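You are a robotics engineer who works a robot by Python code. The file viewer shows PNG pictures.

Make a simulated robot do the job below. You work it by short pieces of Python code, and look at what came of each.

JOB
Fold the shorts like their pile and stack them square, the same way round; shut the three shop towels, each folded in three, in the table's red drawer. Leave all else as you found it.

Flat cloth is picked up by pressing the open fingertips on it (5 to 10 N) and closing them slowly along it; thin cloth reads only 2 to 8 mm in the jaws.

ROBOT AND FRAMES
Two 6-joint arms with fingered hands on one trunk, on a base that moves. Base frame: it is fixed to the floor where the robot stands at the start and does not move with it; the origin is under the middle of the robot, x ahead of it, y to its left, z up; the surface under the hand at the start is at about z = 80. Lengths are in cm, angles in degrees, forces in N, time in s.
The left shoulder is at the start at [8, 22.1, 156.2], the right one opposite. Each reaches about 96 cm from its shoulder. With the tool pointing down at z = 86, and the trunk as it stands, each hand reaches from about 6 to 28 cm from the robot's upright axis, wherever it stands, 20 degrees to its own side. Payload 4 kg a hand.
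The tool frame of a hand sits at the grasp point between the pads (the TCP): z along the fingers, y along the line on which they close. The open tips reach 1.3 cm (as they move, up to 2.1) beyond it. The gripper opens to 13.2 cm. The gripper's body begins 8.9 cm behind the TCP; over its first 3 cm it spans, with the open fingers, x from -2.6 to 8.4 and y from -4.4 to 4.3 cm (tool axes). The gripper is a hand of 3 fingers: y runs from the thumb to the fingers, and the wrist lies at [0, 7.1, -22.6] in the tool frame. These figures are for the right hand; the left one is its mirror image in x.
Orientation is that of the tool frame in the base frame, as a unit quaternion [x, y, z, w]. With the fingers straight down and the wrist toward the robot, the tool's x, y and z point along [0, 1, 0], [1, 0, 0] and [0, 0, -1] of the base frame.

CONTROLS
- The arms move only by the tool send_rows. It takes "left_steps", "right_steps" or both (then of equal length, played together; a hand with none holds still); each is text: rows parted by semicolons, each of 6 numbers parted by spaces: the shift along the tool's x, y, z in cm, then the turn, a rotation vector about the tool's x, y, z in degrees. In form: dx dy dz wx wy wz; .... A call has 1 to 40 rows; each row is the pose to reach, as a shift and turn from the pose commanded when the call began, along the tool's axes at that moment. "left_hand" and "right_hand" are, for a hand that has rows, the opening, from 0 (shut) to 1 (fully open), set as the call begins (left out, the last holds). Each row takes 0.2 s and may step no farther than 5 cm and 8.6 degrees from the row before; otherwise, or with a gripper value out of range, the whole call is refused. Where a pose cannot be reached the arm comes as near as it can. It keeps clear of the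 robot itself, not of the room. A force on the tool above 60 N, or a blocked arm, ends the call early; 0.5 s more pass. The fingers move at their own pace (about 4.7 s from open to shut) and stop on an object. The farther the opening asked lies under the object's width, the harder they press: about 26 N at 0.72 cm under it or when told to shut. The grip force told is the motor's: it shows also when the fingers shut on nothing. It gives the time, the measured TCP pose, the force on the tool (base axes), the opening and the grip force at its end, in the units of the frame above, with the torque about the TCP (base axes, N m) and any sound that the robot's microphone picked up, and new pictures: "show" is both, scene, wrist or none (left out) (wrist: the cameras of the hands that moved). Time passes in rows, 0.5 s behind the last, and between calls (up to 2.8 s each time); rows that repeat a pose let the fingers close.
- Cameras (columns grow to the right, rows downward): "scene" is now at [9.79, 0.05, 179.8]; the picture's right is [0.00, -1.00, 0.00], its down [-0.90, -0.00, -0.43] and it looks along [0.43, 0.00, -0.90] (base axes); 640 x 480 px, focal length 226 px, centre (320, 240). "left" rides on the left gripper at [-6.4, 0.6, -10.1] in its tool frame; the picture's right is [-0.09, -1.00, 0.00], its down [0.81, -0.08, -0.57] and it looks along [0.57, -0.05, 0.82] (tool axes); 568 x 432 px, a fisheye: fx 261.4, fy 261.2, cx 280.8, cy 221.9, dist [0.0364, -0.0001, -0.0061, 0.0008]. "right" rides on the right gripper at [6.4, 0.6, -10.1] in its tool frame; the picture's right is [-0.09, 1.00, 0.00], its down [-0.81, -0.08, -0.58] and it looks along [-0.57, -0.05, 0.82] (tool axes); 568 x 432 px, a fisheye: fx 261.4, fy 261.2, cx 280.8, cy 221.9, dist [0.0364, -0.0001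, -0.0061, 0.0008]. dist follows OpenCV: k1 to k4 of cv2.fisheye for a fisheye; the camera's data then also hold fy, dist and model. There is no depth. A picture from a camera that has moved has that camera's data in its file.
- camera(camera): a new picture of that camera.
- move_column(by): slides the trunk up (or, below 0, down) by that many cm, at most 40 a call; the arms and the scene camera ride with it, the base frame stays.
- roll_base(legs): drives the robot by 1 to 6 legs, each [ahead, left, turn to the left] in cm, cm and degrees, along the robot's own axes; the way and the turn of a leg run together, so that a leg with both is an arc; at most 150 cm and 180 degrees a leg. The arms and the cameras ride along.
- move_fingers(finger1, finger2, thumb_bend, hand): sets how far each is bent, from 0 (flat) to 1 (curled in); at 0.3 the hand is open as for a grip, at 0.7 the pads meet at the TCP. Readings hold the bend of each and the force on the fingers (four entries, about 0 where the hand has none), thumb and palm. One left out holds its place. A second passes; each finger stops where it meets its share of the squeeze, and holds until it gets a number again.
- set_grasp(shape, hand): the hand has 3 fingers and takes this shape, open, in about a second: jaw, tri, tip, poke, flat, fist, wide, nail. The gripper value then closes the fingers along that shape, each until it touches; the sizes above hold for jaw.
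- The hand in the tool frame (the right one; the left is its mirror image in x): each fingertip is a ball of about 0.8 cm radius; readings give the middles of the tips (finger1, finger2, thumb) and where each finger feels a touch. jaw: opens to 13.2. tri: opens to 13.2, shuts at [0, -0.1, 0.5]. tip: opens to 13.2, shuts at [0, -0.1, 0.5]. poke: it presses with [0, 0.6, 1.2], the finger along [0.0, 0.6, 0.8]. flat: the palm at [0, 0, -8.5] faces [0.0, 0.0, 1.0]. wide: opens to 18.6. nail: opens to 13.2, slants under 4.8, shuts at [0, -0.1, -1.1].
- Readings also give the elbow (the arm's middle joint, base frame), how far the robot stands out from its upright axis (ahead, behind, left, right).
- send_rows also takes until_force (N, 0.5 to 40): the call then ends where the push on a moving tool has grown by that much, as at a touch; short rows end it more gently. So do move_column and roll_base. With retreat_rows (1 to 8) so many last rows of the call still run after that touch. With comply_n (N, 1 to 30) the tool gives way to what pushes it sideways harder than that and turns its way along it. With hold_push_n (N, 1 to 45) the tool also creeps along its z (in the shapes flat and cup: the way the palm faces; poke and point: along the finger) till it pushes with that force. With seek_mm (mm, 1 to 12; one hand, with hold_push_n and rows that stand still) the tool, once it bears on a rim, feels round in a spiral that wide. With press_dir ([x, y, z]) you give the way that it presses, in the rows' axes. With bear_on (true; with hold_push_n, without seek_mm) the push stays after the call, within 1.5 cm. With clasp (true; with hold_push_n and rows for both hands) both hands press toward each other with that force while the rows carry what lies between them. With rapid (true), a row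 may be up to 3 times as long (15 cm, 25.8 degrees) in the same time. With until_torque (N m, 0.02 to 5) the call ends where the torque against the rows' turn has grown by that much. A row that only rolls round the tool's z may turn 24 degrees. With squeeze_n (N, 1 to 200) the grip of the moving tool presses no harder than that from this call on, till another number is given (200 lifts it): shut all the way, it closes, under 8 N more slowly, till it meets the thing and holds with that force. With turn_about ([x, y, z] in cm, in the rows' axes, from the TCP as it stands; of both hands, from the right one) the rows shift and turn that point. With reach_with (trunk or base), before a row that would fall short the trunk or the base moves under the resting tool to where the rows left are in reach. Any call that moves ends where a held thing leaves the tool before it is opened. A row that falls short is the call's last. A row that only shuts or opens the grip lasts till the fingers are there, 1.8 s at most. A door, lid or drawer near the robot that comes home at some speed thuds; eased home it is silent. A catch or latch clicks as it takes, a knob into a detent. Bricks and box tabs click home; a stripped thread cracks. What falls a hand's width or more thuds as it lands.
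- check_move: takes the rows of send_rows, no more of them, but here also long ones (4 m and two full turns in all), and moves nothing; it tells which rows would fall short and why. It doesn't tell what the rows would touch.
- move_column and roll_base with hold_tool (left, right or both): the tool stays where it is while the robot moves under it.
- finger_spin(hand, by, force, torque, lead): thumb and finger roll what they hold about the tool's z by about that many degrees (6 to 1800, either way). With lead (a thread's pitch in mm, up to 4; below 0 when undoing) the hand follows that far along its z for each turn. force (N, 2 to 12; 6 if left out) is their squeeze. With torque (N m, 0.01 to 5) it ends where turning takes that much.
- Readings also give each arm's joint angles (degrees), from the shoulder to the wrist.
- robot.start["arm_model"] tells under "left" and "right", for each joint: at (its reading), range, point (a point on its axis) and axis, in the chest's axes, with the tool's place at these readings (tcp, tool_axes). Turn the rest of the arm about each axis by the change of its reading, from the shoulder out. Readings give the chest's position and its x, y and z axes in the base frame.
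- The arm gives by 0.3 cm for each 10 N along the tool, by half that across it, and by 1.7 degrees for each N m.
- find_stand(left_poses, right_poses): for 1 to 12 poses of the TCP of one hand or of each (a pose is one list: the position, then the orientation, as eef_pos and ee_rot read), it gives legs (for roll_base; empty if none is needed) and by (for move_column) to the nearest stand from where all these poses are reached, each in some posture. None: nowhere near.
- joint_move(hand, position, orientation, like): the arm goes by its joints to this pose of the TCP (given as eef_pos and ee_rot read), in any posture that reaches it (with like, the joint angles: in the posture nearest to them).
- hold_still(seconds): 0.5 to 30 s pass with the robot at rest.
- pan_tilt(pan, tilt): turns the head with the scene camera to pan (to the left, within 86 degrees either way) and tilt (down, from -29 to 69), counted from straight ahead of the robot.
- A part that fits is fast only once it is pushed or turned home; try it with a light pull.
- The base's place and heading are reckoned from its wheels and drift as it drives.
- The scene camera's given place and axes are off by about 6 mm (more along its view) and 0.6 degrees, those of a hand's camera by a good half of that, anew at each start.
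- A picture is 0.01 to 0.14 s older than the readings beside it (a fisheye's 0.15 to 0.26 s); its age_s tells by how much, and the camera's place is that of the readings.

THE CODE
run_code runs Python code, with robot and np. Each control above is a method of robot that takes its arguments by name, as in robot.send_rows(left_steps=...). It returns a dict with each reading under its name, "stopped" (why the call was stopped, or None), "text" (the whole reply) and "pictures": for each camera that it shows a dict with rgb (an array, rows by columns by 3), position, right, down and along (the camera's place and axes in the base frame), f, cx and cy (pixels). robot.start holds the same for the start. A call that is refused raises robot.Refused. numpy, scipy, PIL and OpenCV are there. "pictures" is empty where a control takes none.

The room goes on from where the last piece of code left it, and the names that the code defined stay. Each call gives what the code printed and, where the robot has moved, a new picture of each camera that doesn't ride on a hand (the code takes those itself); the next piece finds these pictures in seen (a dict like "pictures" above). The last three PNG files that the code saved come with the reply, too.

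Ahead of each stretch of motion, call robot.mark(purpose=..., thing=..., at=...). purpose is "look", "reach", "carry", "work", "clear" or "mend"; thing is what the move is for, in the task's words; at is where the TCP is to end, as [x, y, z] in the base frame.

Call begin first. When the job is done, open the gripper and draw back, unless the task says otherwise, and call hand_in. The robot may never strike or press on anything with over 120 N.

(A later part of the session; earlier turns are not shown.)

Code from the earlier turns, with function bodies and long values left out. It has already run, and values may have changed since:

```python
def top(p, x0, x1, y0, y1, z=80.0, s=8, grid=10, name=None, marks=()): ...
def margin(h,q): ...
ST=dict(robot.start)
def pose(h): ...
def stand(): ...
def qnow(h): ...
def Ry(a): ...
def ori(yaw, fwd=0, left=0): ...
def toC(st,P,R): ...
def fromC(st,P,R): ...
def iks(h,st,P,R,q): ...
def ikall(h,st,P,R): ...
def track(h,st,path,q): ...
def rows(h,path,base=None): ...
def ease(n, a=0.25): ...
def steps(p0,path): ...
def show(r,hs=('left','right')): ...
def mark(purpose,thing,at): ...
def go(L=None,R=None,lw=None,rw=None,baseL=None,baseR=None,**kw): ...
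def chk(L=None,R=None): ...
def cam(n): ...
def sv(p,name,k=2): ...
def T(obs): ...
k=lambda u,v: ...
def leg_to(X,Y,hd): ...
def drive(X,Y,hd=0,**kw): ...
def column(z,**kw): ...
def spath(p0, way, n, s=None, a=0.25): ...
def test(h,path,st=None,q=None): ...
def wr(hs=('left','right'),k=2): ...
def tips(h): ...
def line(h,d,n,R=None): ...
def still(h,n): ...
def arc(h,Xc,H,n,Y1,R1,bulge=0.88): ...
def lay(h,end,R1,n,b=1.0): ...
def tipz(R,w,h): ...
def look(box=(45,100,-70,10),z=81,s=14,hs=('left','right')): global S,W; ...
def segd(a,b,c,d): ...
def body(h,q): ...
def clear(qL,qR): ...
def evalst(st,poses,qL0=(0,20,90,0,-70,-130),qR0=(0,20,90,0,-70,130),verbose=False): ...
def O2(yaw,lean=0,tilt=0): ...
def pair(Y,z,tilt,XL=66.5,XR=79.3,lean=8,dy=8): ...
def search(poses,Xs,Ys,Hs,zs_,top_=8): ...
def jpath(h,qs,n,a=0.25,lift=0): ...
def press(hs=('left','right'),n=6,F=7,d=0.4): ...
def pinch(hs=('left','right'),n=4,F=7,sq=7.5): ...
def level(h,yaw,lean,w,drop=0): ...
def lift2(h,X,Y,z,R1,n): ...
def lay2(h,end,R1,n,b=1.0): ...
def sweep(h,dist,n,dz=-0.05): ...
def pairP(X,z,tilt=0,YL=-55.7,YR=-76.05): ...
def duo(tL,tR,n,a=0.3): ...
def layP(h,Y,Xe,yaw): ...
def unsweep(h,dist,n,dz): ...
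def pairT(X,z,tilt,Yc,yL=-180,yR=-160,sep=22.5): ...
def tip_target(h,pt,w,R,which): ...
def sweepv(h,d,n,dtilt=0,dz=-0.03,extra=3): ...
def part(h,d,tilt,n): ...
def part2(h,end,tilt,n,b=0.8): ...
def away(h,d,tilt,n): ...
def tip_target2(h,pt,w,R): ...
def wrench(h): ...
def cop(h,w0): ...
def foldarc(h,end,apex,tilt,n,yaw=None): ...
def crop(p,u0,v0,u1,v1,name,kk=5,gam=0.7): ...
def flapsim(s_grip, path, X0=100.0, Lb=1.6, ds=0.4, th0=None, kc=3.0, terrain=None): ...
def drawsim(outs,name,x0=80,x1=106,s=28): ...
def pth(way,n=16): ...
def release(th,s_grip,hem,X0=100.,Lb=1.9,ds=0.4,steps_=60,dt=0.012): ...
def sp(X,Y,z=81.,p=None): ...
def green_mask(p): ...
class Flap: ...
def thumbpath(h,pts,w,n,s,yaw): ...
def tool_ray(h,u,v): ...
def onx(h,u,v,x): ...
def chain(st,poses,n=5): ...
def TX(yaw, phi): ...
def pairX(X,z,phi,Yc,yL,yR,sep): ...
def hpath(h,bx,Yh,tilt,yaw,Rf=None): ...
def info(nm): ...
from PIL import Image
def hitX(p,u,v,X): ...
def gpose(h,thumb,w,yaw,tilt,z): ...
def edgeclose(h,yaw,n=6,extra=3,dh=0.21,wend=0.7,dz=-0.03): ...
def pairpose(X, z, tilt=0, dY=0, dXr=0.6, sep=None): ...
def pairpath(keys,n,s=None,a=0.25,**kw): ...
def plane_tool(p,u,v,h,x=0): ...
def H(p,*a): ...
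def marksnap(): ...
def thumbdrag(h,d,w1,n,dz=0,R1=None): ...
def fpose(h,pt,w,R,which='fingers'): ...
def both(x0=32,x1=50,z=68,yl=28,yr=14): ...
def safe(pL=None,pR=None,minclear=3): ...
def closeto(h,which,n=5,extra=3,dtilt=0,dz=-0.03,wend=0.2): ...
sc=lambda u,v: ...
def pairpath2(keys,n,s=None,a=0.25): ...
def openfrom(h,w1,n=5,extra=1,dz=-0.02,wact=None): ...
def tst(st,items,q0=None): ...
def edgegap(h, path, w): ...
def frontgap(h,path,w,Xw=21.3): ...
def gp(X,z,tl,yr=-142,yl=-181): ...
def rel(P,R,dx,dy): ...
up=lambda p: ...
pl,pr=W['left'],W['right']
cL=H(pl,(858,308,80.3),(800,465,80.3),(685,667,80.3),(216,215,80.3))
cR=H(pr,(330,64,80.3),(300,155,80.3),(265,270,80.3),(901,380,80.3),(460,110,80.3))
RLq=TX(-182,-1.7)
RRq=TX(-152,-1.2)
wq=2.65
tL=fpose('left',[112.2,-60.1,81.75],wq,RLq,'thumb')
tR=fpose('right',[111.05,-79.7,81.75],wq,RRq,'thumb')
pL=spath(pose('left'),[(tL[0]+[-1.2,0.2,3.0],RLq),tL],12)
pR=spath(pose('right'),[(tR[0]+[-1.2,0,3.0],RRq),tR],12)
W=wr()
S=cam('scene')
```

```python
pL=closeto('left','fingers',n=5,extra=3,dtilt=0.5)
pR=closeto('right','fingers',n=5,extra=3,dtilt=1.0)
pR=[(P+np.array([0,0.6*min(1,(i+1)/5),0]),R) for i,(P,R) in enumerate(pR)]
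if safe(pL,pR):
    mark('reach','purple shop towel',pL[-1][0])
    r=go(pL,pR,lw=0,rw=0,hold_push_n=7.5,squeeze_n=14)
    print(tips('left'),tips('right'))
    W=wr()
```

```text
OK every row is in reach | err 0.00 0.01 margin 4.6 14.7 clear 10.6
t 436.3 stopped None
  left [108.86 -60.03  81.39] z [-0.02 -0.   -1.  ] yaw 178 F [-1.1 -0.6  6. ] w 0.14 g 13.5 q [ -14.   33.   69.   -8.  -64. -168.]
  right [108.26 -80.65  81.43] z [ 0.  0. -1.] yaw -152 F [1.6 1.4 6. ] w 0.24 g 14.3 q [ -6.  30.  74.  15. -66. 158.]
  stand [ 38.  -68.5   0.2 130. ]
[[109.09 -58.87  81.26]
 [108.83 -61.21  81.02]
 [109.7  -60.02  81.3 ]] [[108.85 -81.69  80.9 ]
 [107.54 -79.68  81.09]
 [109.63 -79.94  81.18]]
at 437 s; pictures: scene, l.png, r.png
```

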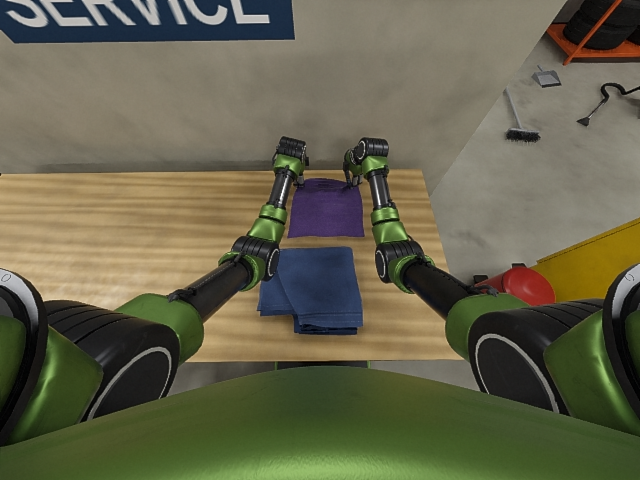

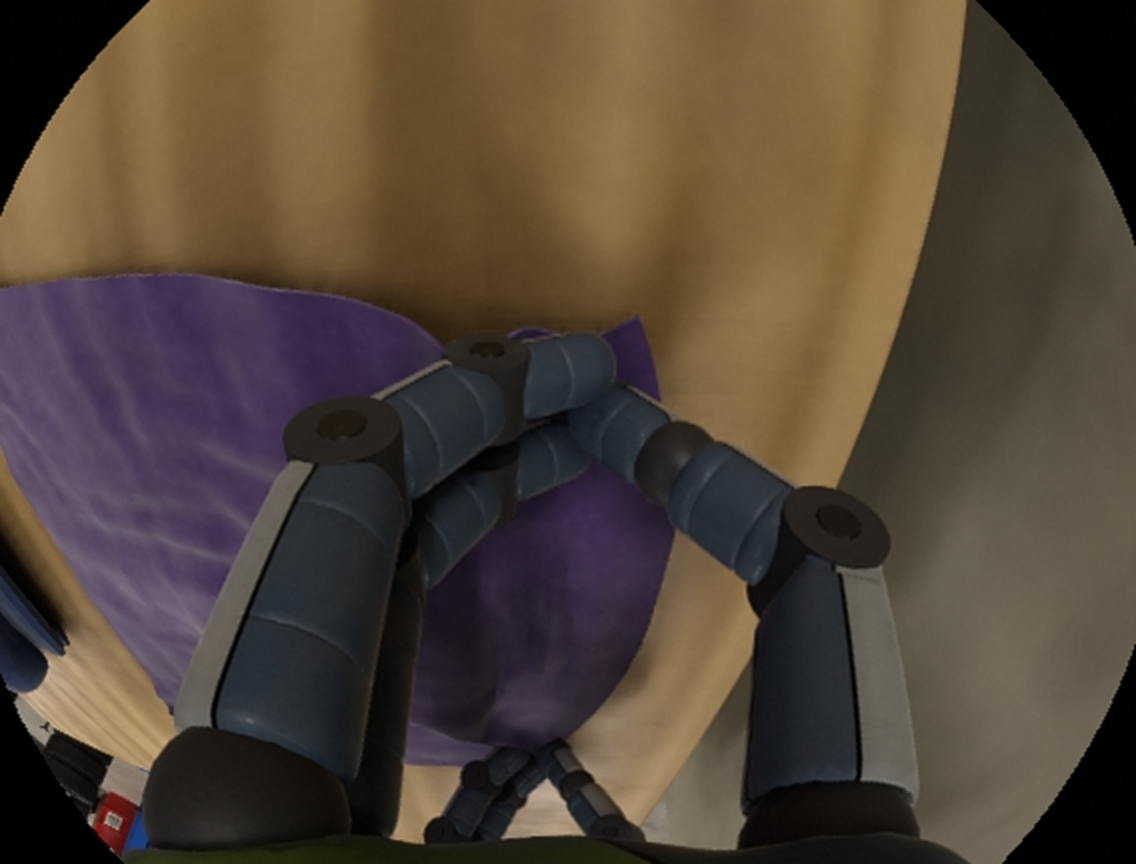

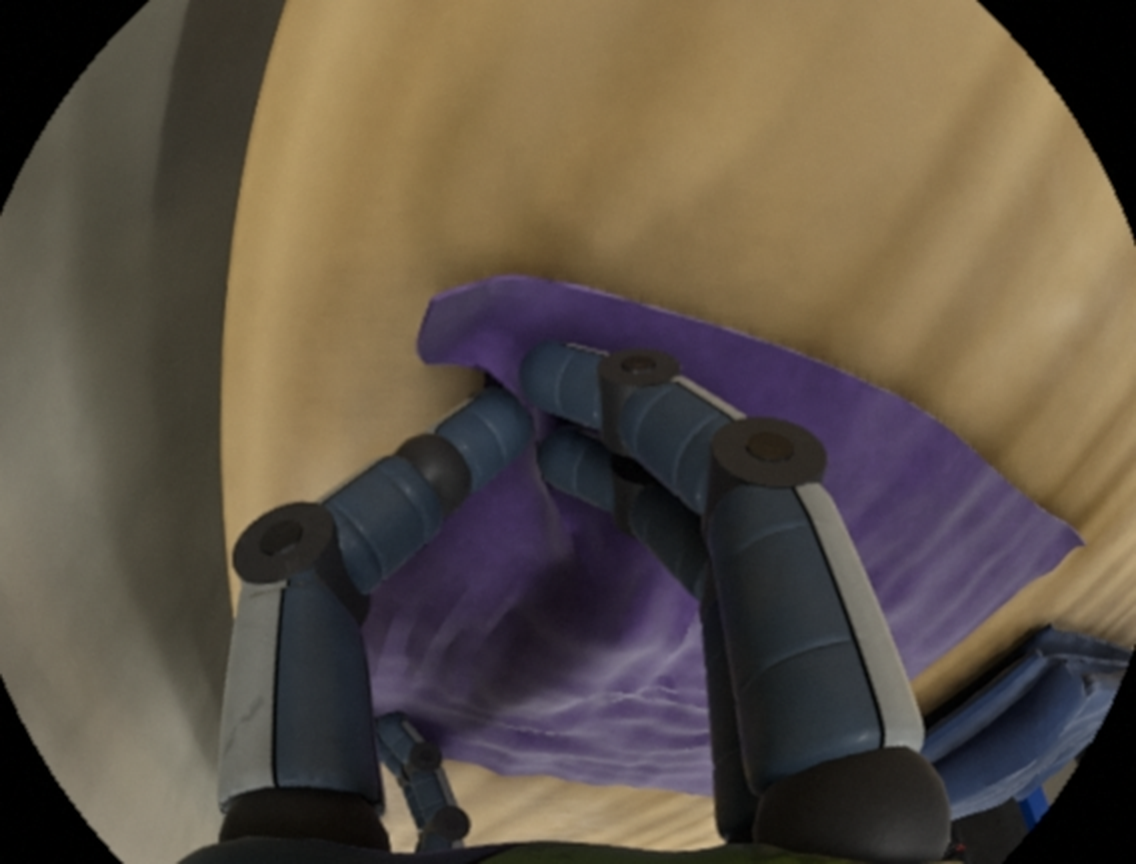

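```python
pL=line('left',[-0.3,0,3.0],4); pR=line('right',[-0.3,0,3.0],4)
if safe(pL,pR):
    mark('carry','purple shop towel',pL[-1][0])
    r=go(pL,pR)
    print(tips('left'),tips('right'))
    W=wr(); S=cam('scene'); top(S,70,125,-100,-40,z=80.5,s=14,grid=5,name='a.png')
```

```text
OK every row is in reach | err 0.01 0.01 margin 3.8 13.3 clear 10.5
t 437.8 stopped None
  left [108.62 -60.09  84.13] z [-0.02  0.   -1.  ] yaw 178 F [-0.3 -0.6 -0.1] w 0.08 g 14.1 q [ -14.   33.   74.   -8.  -69. -168.]
  right [107.94 -80.75  83.95] z [-0.01  0.   -1.  ] yaw -152 F [ 0.6  0.4 -1. ] w 0.24 g 14.1 q [ -6.  31.  78.  14. -71. 159.]
  stand [ 38.2 -68.5   0.2 130. ]
[[108.85 -58.92  84.01]
 [108.79 -61.27  83.78]
 [109.46 -60.08  84.04]] [[108.45 -81.88  83.47]
 [107.21 -79.78  83.61]
 [109.3  -80.04  83.68]]
at 438 s; pictures: scene, l.png, r.png, a.png
```

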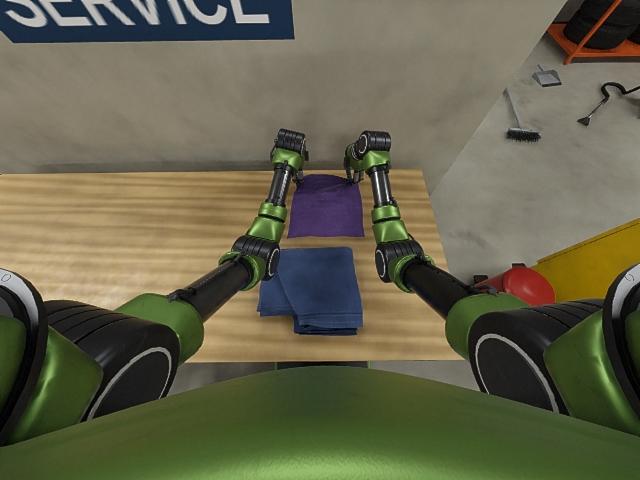

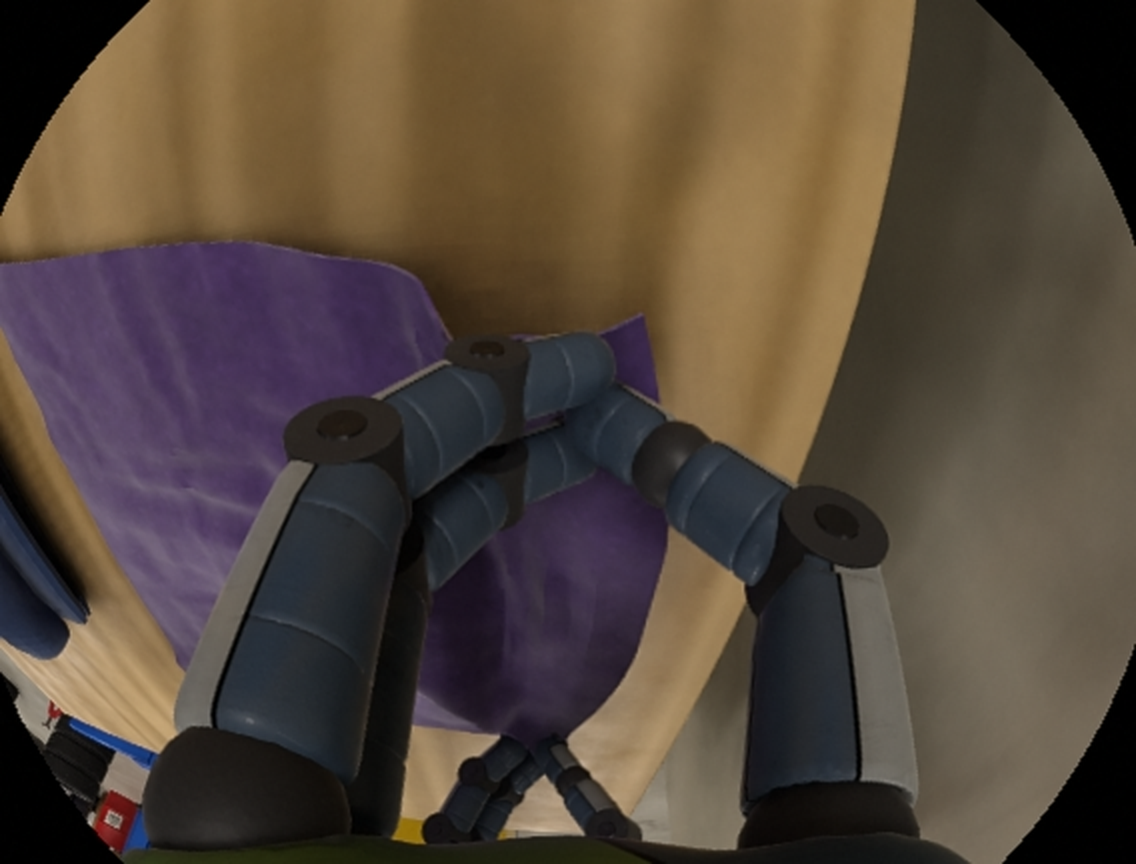

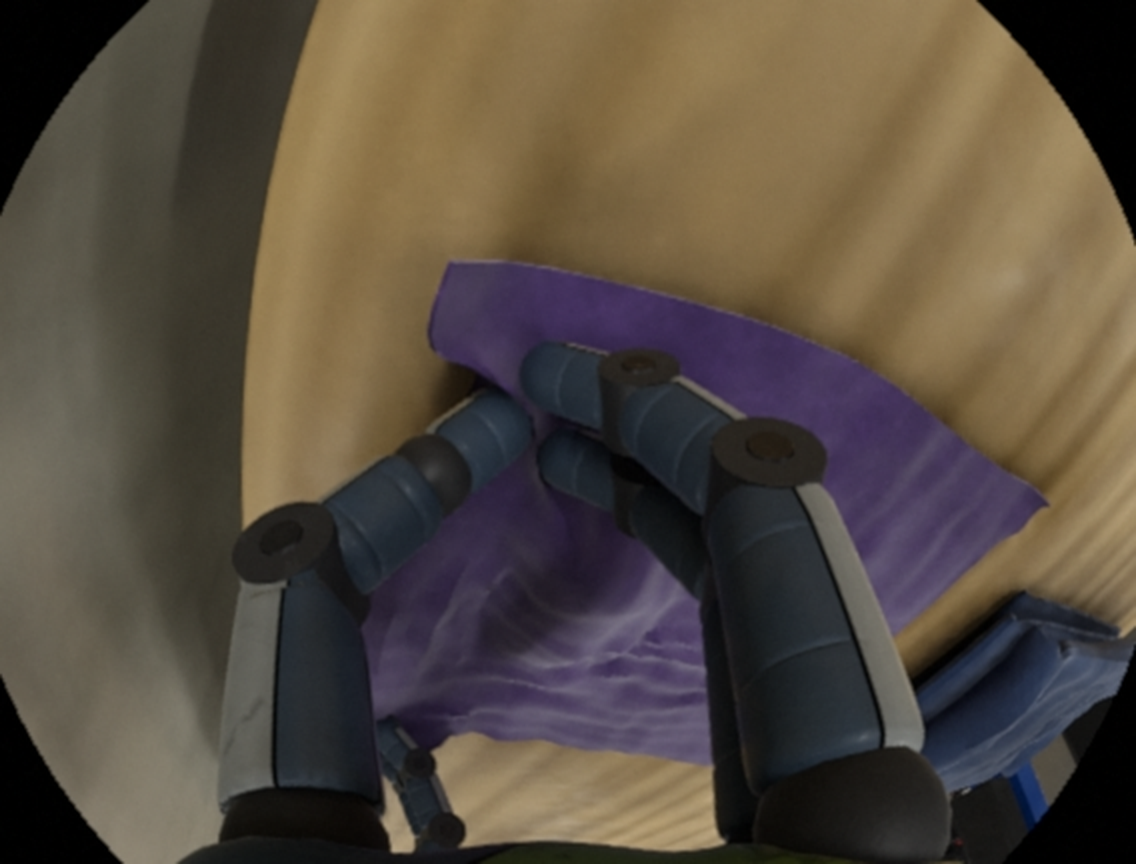

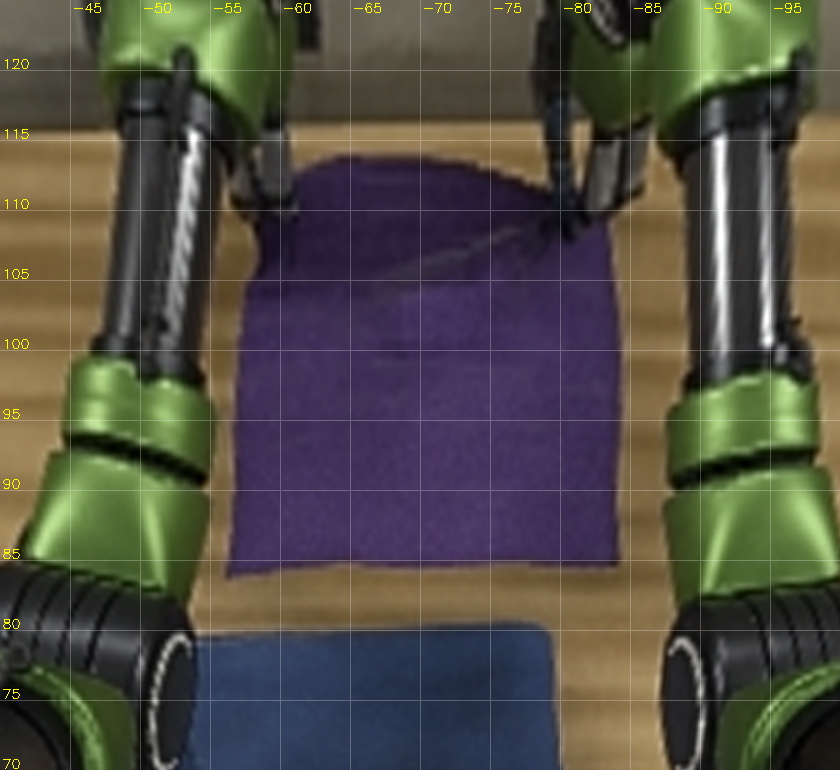

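```python
im=Image.fromarray(W['left']['rgb']).crop((200,130,360,270)).resize((960,840),Image.LANCZOS); 
a=np.array(im).astype(float); a=np.clip((a/255)**0.7*255*1.2,0,255).astype('uint8'); Image.fromarray(a).save('l.png')
im=Image.fromarray(W['right']['rgb']).crop((160,330,280,432)).resize((960,816),Image.LANCZOS); 
a=np.array(im).astype(float); a=np.clip((a/255)**0.7*255*1.2,0,255).astype('uint8'); Image.fromarray(a).save('r.png')
print(r['text'][:2500])
```

```text
t: 437.8
left_eef_pos: [81.03, -94.04, 84.13]
left_ee_rot: [-0.557, 0.83, 0.008, -0.005]
left_ft_force: [-0.5, -0.5, -0.1]
left_moment: [0.05, -0.07, 0.01]
left_gripper_width: 0.08
left_grasp_force: 14.1
left_shape: jaw
left_bend: [0.74, 0.74, 0.67]
left_finger forces: [0.1, 0.0, 0.0, 0.0, 0.1, 0.0]
left_fingertips: [[-1.17, -0.19, 0.12], [1.18, -0.21, 0.35], [-0.04, -0.84, 0.07]]
left_joint angles: [-13.8, 33.4, 0.0, 73.5, -7.9, -68.6, -168.1]
left_elbow: [46.4, -72.6, 100.8]
right_eef_pos: [73.22, -113.18, 83.95]
right_ee_rot: [0.752, -0.659, -0.003, 0.001]
right_ft_force: [0.7, 0.2, -1.0]
right_moment: [-0.01, 0.11, -0.03]
right_gripper_width: 0.24
right_grasp_force: 14.1
right_shape: jaw
right_bend: [0.73, 0.72, 0.66]
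right_finger forces: [0.1, 0.1, 0.1, 0.0, 0.0, 0.0]
right_fingertips: [[1.24, 0.07, 0.48], [-1.2, 0.19, 0.34], [0.01, -1.54, 0.26]]
right_joint angles: [-6.5, 30.7, 0.0, 77.6, 14.2, -71.0, 158.8]
right_elbow: [33.3, -106.1, 99.7]
left joints allow a turn about the tool's z of: [0.0, -100.0]
right joints allow a turn about the tool's z of: [10.0, -120.0]
trunk travel left (down, up): [-55.2, 28.8]
robot x, y, heading: [11.53, -77.17, -19.9]
stands out: [77.0, 29.0, 31.0, 30.0]
chest position: [12.02, -77.49, 129.98]
chest axes: [[0.9393, -0.3431, -0.0036], [0.3431, 0.9393, 0.0002], [0.0033, -0.0014, 1.0]]
head pan, tilt: [0.1, 64.0]
stops so far: 1
at 438 s; pictures: l.png, r.png
```

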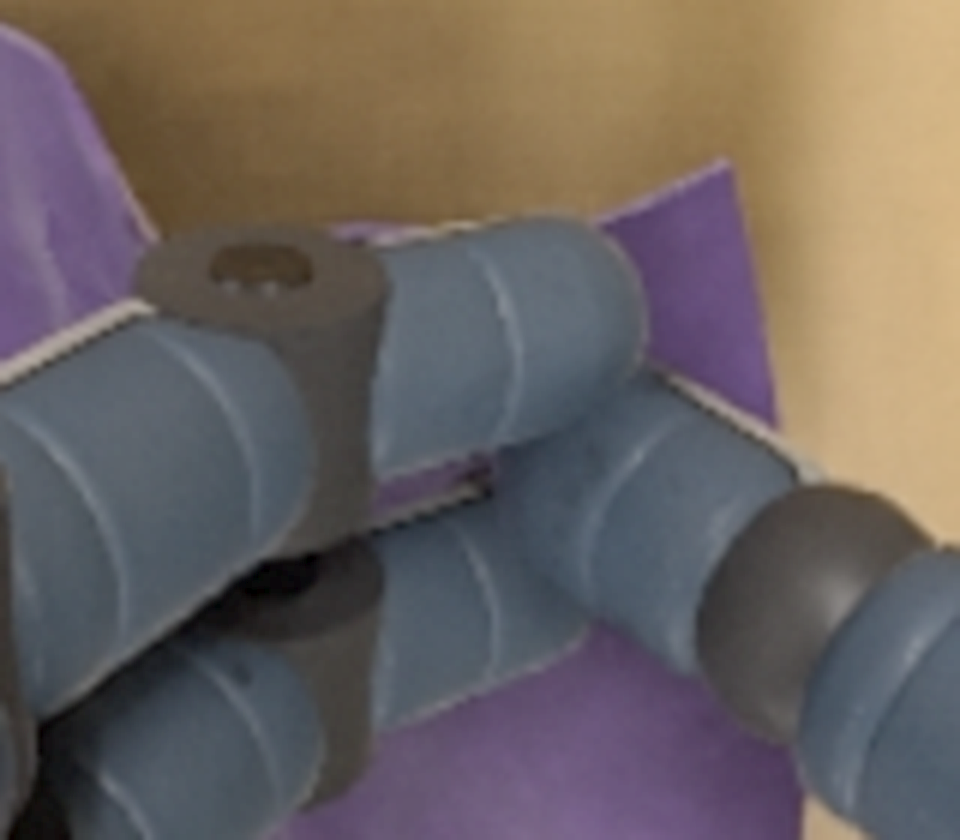

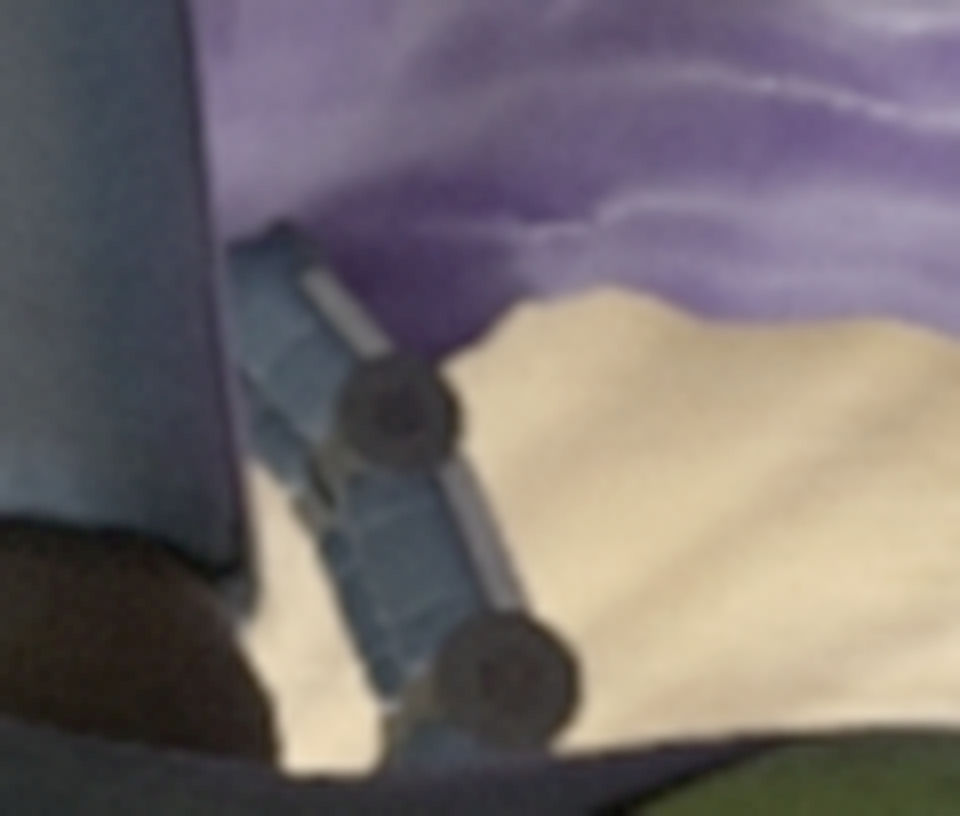

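```python
PL0,RL0=pose('left'); PR0,RR0=pose('right')
RL0=ori(-179); RR0=ori(-149)
PR0=PR0.copy(); PL0=PL0.copy()
print(PL0,PR0)
pL,pR=pairpath2([(106.5,90,4,0,-0.3),(101,98,10,0,0.0)],12)
if safe(pL,pR):
    mark('carry','purple shop towel',[101,-60,98])
    r=go(pL,pR)
    W=wr(); S=cam('scene'); top(S,70,125,-100,-40,z=80.5,s=14,grid=5,name='a.png')
```

```text
[108.62296905 -60.08687956  84.13      ] [107.93840484 -80.74764121  83.95      ]
OK every row is in reach | err 0.02 0.01 margin 4.0 11.5 clear 10.4
t 440.5 stopped None
  left [101.02 -60.08  98.01] z [ 0.17  0.   -0.99] yaw -179 F [-0.  -0.4 -0.8] w 0.08 g 13.7 q [ -18.   25.  110.  -14.  -86. -167.]
  right [100.87 -80.72  97.94] z [ 0.17  0.   -0.98] yaw -149 F [ 0.7  0.1 -0.4] w 0.24 g 13.6 q [ -8.  24. 112.  14. -88. 160.]
  stand [ 38.1 -68.5   0.2 130. ]
at 441 s; pictures: scene, l.png, r.png, a.png
```

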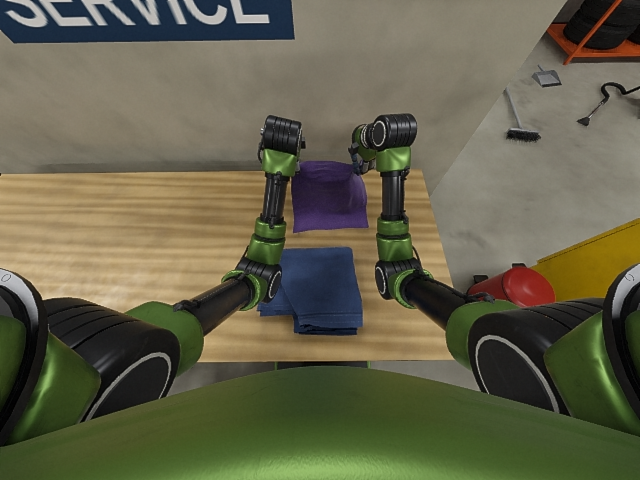

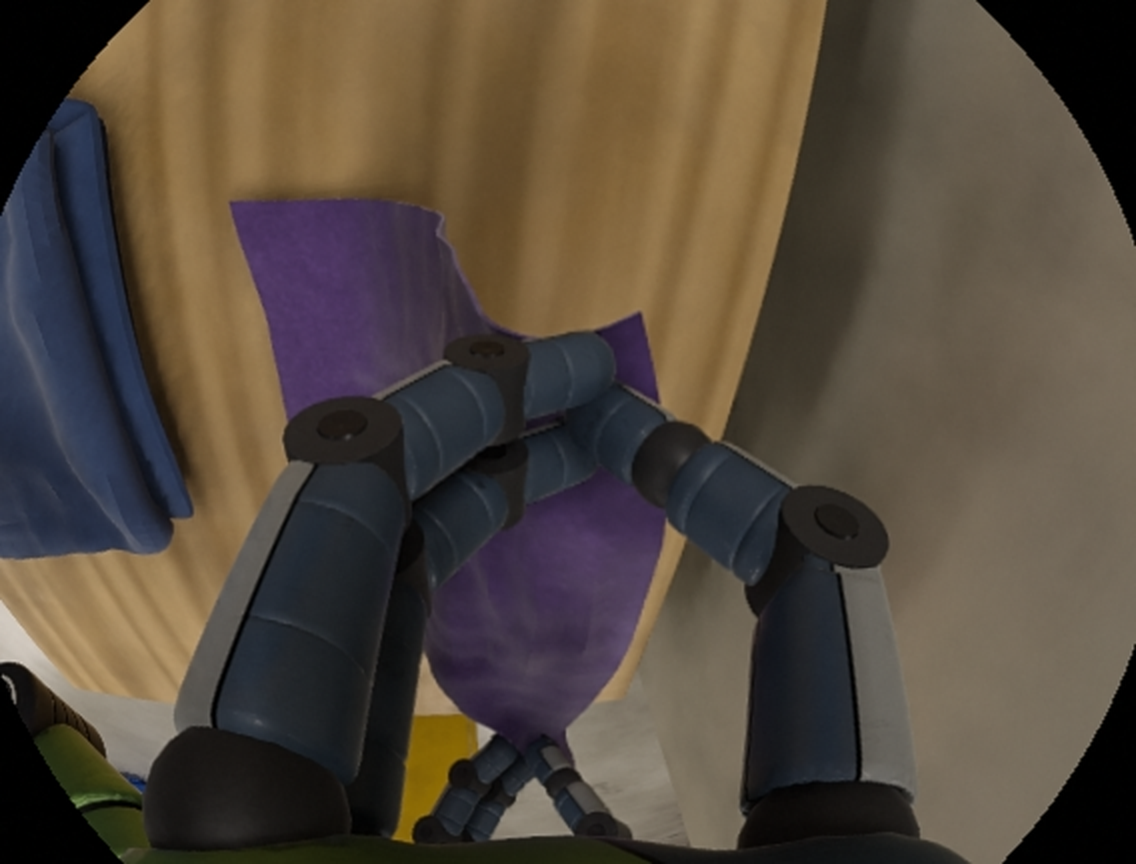

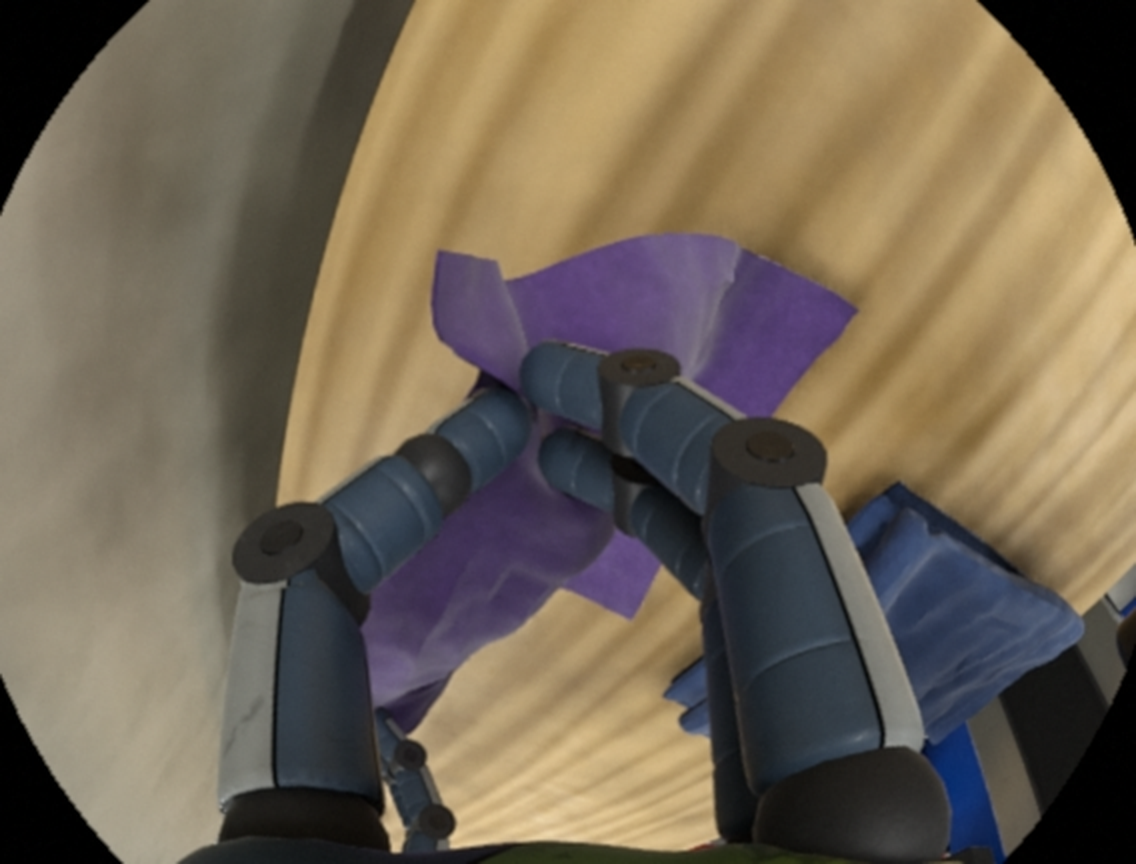

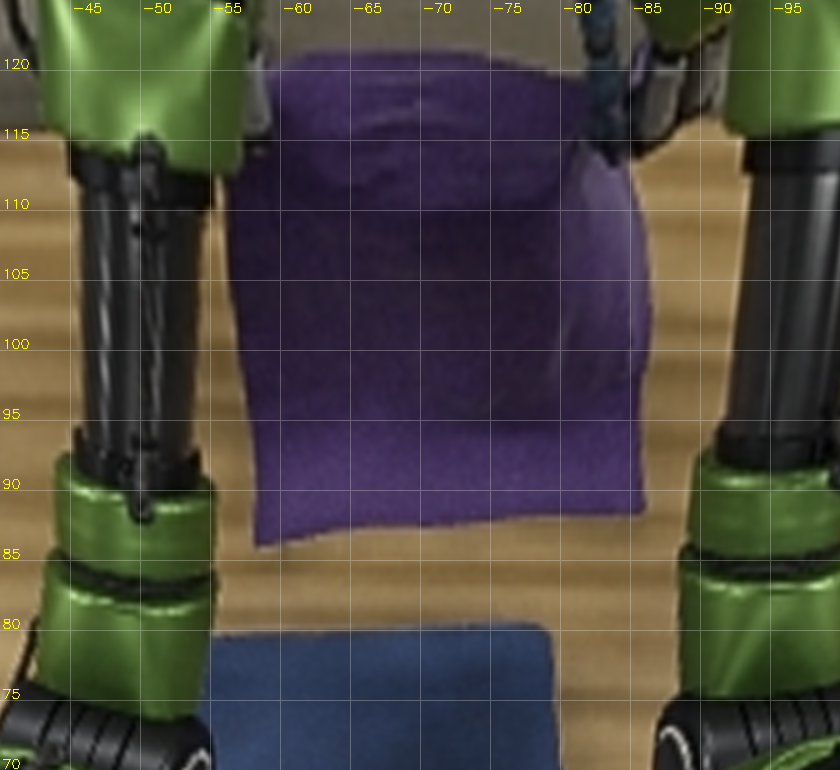

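```python
mark('carry','purple shop towel',[101,-60,117])
r=column(149)
W=wr(); S=cam('scene'); crop(S,440,240,880,640,'a.png',kk=4)
```

```text
t 443.6 stopped None
  left [100.97 -60.09 116.97] z [ 0.17  0.   -0.99] yaw -179 F [-0.6 -0.3 -0.5] w 0.08 g 13.8 q [ -18.   25.  110.  -14.  -86. -167.]
  right [100.81 -80.77 116.91] z [ 0.17  0.   -0.98] yaw -149 F [ 0.6  0.1 -0.3] w 0.24 g 14.4 q [ -8.  24. 112.  14. -88. 160.]
  stand [ 38.1 -68.5   0.2 149. ]
at 445 s; pictures: scene, l.png, r.png, a.png
```

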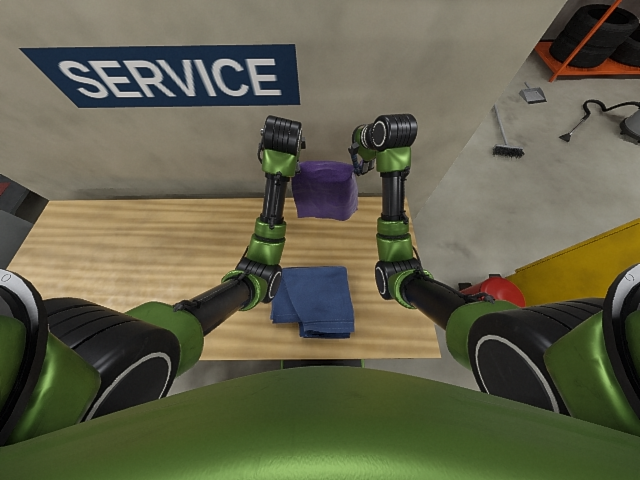

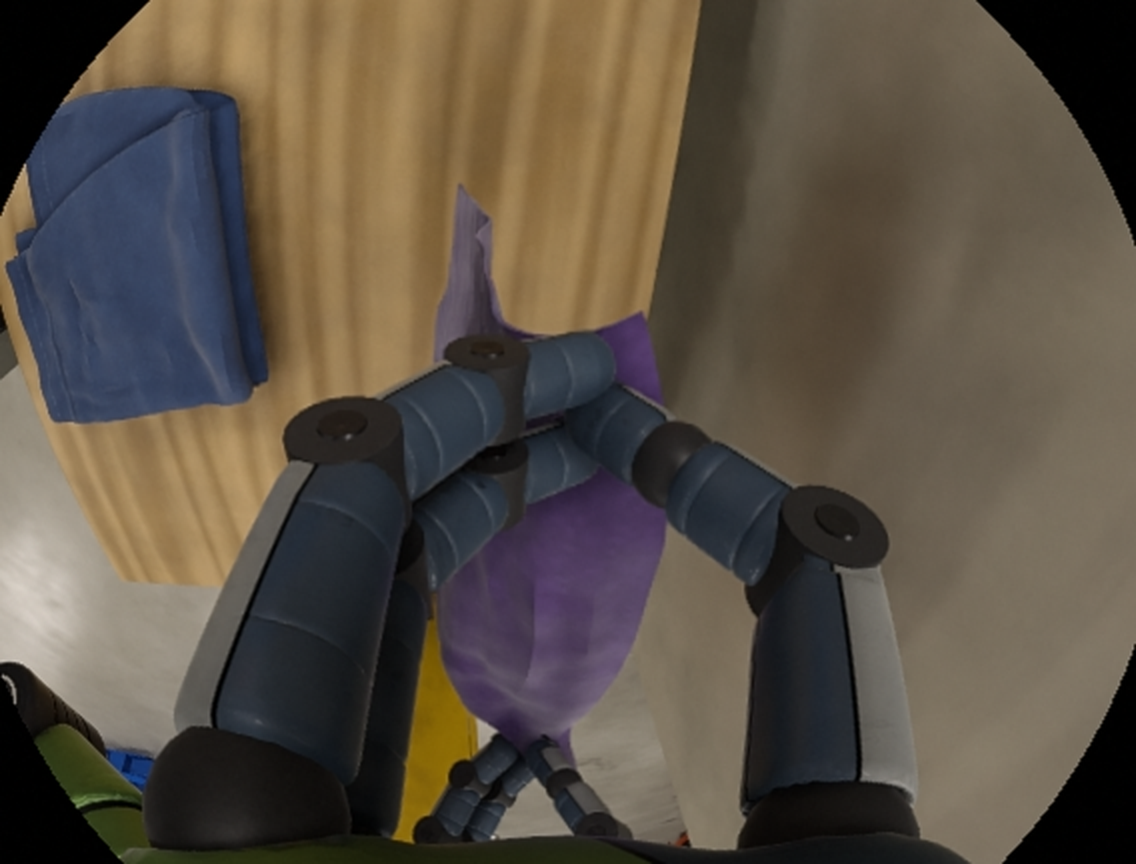

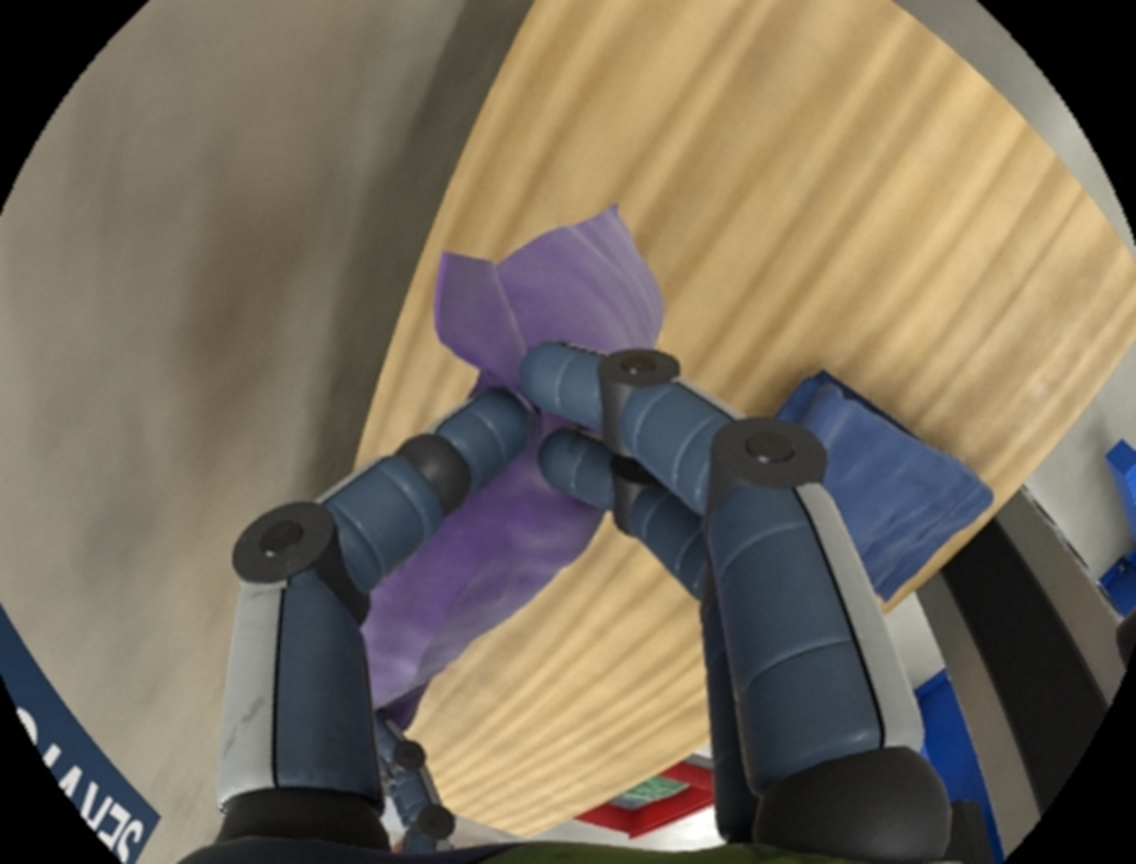

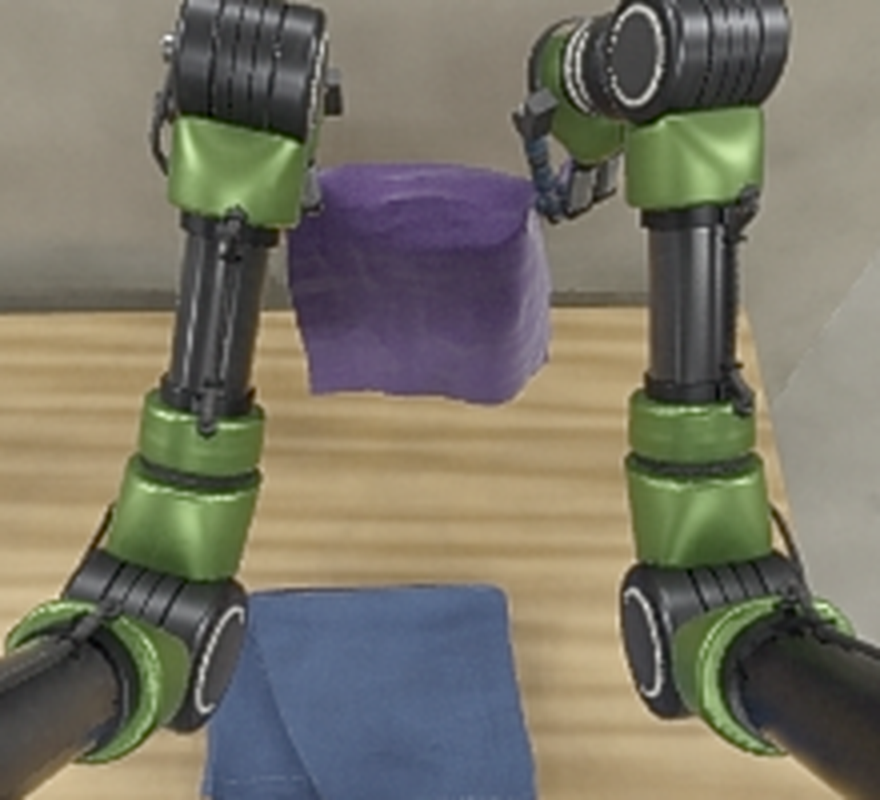

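```python
print('BL',T([(W['left'],*k(461,184)),(S,297.5-0.5,218.75-0.5)]))
print('BR',T([(W['right'],*k(617,204)),(S,357.5-0.5,209.5-0.5)]))
```

```text
BL (array([ 98.5, -58.4,  89.2]), np.float64(1.2))
BR (array([102.3, -83.5,  91.1]), np.float64(3.5))
at 445 s; pictures: none, as the robot has not moved
```

```python
N=32
keys=[(N-4,96.4,8),(N-3,93.4,13),(N+2.4,88.7,15),(N+9,85,15),(N+8,82,15),(N+4.6,79.7,14),(N+2.5,76.3,12),(N+2.4,73.8,10),(N+3.3,71.8,9),(N+4.4,70.3,7),(N+4.8,68.4,6)]
for bx,by,cz in [(-7.8,28.8,130),(-7.8,31,130),(-7.8,33,130),(-7.8,31,134),(-7.8,33,134),(-7.8,31,138),(-6,31,134)]:
    st=np.array([bx,by,0,cz])
    out=[]
    for h,Y,R0 in (('left',41.5,RL0),('right',20.9,RR0)):
        p0=(np.array([bx+63,by+pose(h)[0][1]-stand()[1],117-149+cz]),Ry(-10)@R0)
        way=[(np.array([x,Y,z]),Ry(-t)@R0) for x,z,t in keys]
        path=spath(p0,way[:1],12)+spath(way[0],way[1:],30)
        q,e=track(h,st,path,qnow(h)); out.append((q,e))
    print(bx,by,cz,'err',[o[1].max().round(2) for o in out],'marg',[round(min(margin(h,x) for x in o[0]),1) for h,o in zip(('left','right'),out)],'clear',round(min(clear(a,b) for a,b in zip(out[0][0],out[1][0])),1))
    print('   L',out[0][0].min(0).round(),out[0][0].max(0).round()); print('   R',out[1][0].min(0).round(),out[1][0].max(0).round())
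```

```text
-7.8 28.8 130 err [np.float64(4.9), np.float64(3.78)] marg [np.float64(0.0), np.float64(0.0)] clear 8.4
   L [ -29.  -20.  106.  -23.  -99. -167.] [ -17.   25.  147.  -14.  -49. -151.]
   R [-30. -18. 104.  -4. -97. 161.] [ -8.  24. 147.  14. -48. 172.]
-7.8 31 130 err [np.float64(3.66), np.float64(4.64)] marg [np.float64(0.0), np.float64(0.0)] clear 8.3
   L [ -34.  -19.  105.  -27. -100. -167.] [ -17.   25.  147.  -14.  -51. -146.]
   R [-25. -19. 105.   0. -98. 160.] [ -8.  24. 147.  14. -48. 172.]
-7.8 33 130 err [np.float64(2.42), np.float64(5.45)] marg [np.float64(0.0), np.float64(0.0)] clear 8.8
   L [ -39.  -17.  104.  -30. -101. -167.] [ -17.   25.  147.  -14.  -52. -142.]
   R [-19. -20. 106.   4. -98. 155.] [ -8.  24. 147.  14. -49. 169.]
-7.8 31 134 err [np.float64(1.12), np.float64(2.01)] marg [np.float64(0.0), np.float64(0.0)] clear 9.9
   L [ -34.  -21.   97.  -28.  -92. -167.] [ -17.   25.  147.  -14.  -45. -142.]
   R [-25. -22.  98.   0. -92. 158.] [ -8.  24. 147.  14. -42. 172.]
-7.8 33 134 err [np.float64(0.02), np.float64(2.77)] marg [np.float64(0.0), np.float64(0.0)] clear 10.3
   L [ -39.  -19.   96.  -31.  -93. -167.] [ -17.   25.  147.  -14.  -46. -138.]
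   R [-19. -23.  98.   5. -92. 153.] [ -8.  24. 147.  16. -43. 168.]
-7.8 31 138 err [np.float64(0.02), np.float64(0.01)] marg [np.float64(2.9), np.float64(0.2)] clear 10.4
   L [ -34.  -24.   89.  -31.  -88. -167.] [ -17.   24.  144.  -14.  -39. -138.]
   R [-25. -25.  90.   0. -89. 156.] [ -8.  24. 145.  14. -35. 172.]
-6 31 134 err [np.float64(2.61), np.float64(3.77)] marg [np.float64(0.0), np.float64(0.0)] clear 9.3
   L [ -37.  -24.   99.  -30.  -93. -167.] [ -17.   24.  147.  -14.  -45. -140.]
   R [-27. -25. 100.  -2. -92. 160.] [ -8.  24. 147.  14. -41. 172.]
at 445 s; pictures: none, as the robot has not moved
```

```python
for bx,by,cz in [(-7.8,32.8,138),(-7.8,32.8,140),(-7.8,32.8,143),(-7.8,32.8,149),(-7.8,34,140)]:
    st=np.array([bx,by,0,cz])
    out=[]
    for h,Y,R0 in (('left',41.5,RL0),('right',20.9,RR0)):
        p0=(np.array([bx+63,by+pose(h)[0][1]-stand()[1],117-149+cz]),Ry(-10)@R0)
        way=[(np.array([x,Y,z]),Ry(-t)@R0) for x,z,t in keys]
        path=spath(p0,way[:1],12)+spath(way[0],way[1:],30)
        q,e=track(h,st,path,qnow(h)); out.append((q,e))
    print(bx,by,cz,'err',[o[1].max().round(2) for o in out],'marg',[round(min(margin(h,x) for x in o[0]),1) for h,o in zip(('left','right'),out)],'clear',round(min(clear(a,b) for a,b in zip(out[0][0],out[1][0])),1))
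    print('   L',out[0][0].min(0).round(),out[0][0].max(0).round()); print('   R',out[1][0].min(0).round(),out[1][0].max(0).round())
```

```text
-7.8 32.8 138 err [np.float64(0.02), np.float64(0.02)] marg [np.float64(4.3), np.float64(1.1)] clear 10.4
   L [ -38.  -22.   88.  -34.  -89. -167.] [ -17.   24.  143.  -14.  -40. -134.]
   R [-20. -26.  90.   4. -89. 150.] [ -8.  24. 146.  18. -36. 168.]
-7.8 32.8 140 err [np.float64(0.02), np.float64(0.02)] marg [np.float64(5.2), np.float64(3.6)] clear 10.4
   L [ -38.  -23.   83.  -36.  -87. -167.] [ -17.   24.  140.  -14.  -37. -131.]
   R [-20. -28.  86.   5. -89. 148.] [ -8.  24. 143.  20. -33. 167.]
-7.8 32.8 143 err [np.float64(0.02), np.float64(0.02)] marg [np.float64(5.2), np.float64(5.3)] clear 10.4
   L [ -38.  -24.   76.  -39.  -86. -167.] [ -17.   24.  136.  -14.  -33. -127.]
   R [-20. -29.  78.   5. -88. 145.] [ -8.  24. 139.  23. -28. 167.]
-7.8 32.8 149 err [np.float64(0.02), np.float64(0.02)] marg [np.float64(5.2), np.float64(6.8)] clear 10.4
   L [ -38.  -25.   58.  -53.  -86. -167.] [ -17.   24.  128.  -14.  -24. -110.]
   R [-20. -30.  61.   6. -88. 129.] [ -8.  24. 131.  37. -17. 165.]
-7.8 34 140 err [np.float64(0.02), np.float64(0.02)] marg [np.float64(5.2), np.float64(3.2)] clear 10.4
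   L [ -41.  -22.   83.  -37.  -87. -167.] [ -17.   24.  139.  -14.  -38. -129.]
   R [-17. -28.  86.   8. -89. 145.] [ -8.  24. 144.  22. -34. 164.]
at 445 s; pictures: none, as the robot has not moved
```

```python
mark('carry','purple shop towel',[55.2,41.2,117])
r=drive(-7.5,32.8,0)
W=wr(); S=cam('scene'); top(S,0,70,0,65,z=68,s=12,grid=5,name='a.png'); print(r['text'][-400:])
```

```text
leg [-45.36, 101.4, -0.23]
t 451.0 stopped None
  left [ 56.47  36.99 117.04] z [ 0.17 -0.   -0.99] yaw -180 F [-0.1 -1.1  0.2] w 0.08 g 13.9 q [ -18.   25.  110.  -14.  -87. -167.]
  right [ 56.09  16.35 116.98] z [ 0.18  0.   -0.98] yaw -149 F [ 0.5 -0.2 -0.2] w 0.24 g 14.1 q [ -8.  24. 112.  14. -88. 160.]
  stand [ -6.5  29.4  -0.5 149. ]
54, 0.26]]
right_joint angles: [-7.5, 24.0, 0.0, 112.0, 13.9, -88.5, 160.5]
right_elbow: [21.6, 2.1, 116.3]
trunk travel left (down, up): [-74.3, 9.7]
robot x, y, heading: [3.73, 29.85, -20.6]
stands out: [68.0, 29.0, 31.0, 30.0]
chest position: [4.07, 29.82, 149.0]
chest axes: [[0.935, -0.3547, -0.0026], [0.3547, 0.935, -0.0002], [0.0025, -0.0007, 1.0]]
head pan, tilt: [0.1, 64.0]
stops so far: 1
at 452 s; pictures: scene, l.png, r.png, a.png
```

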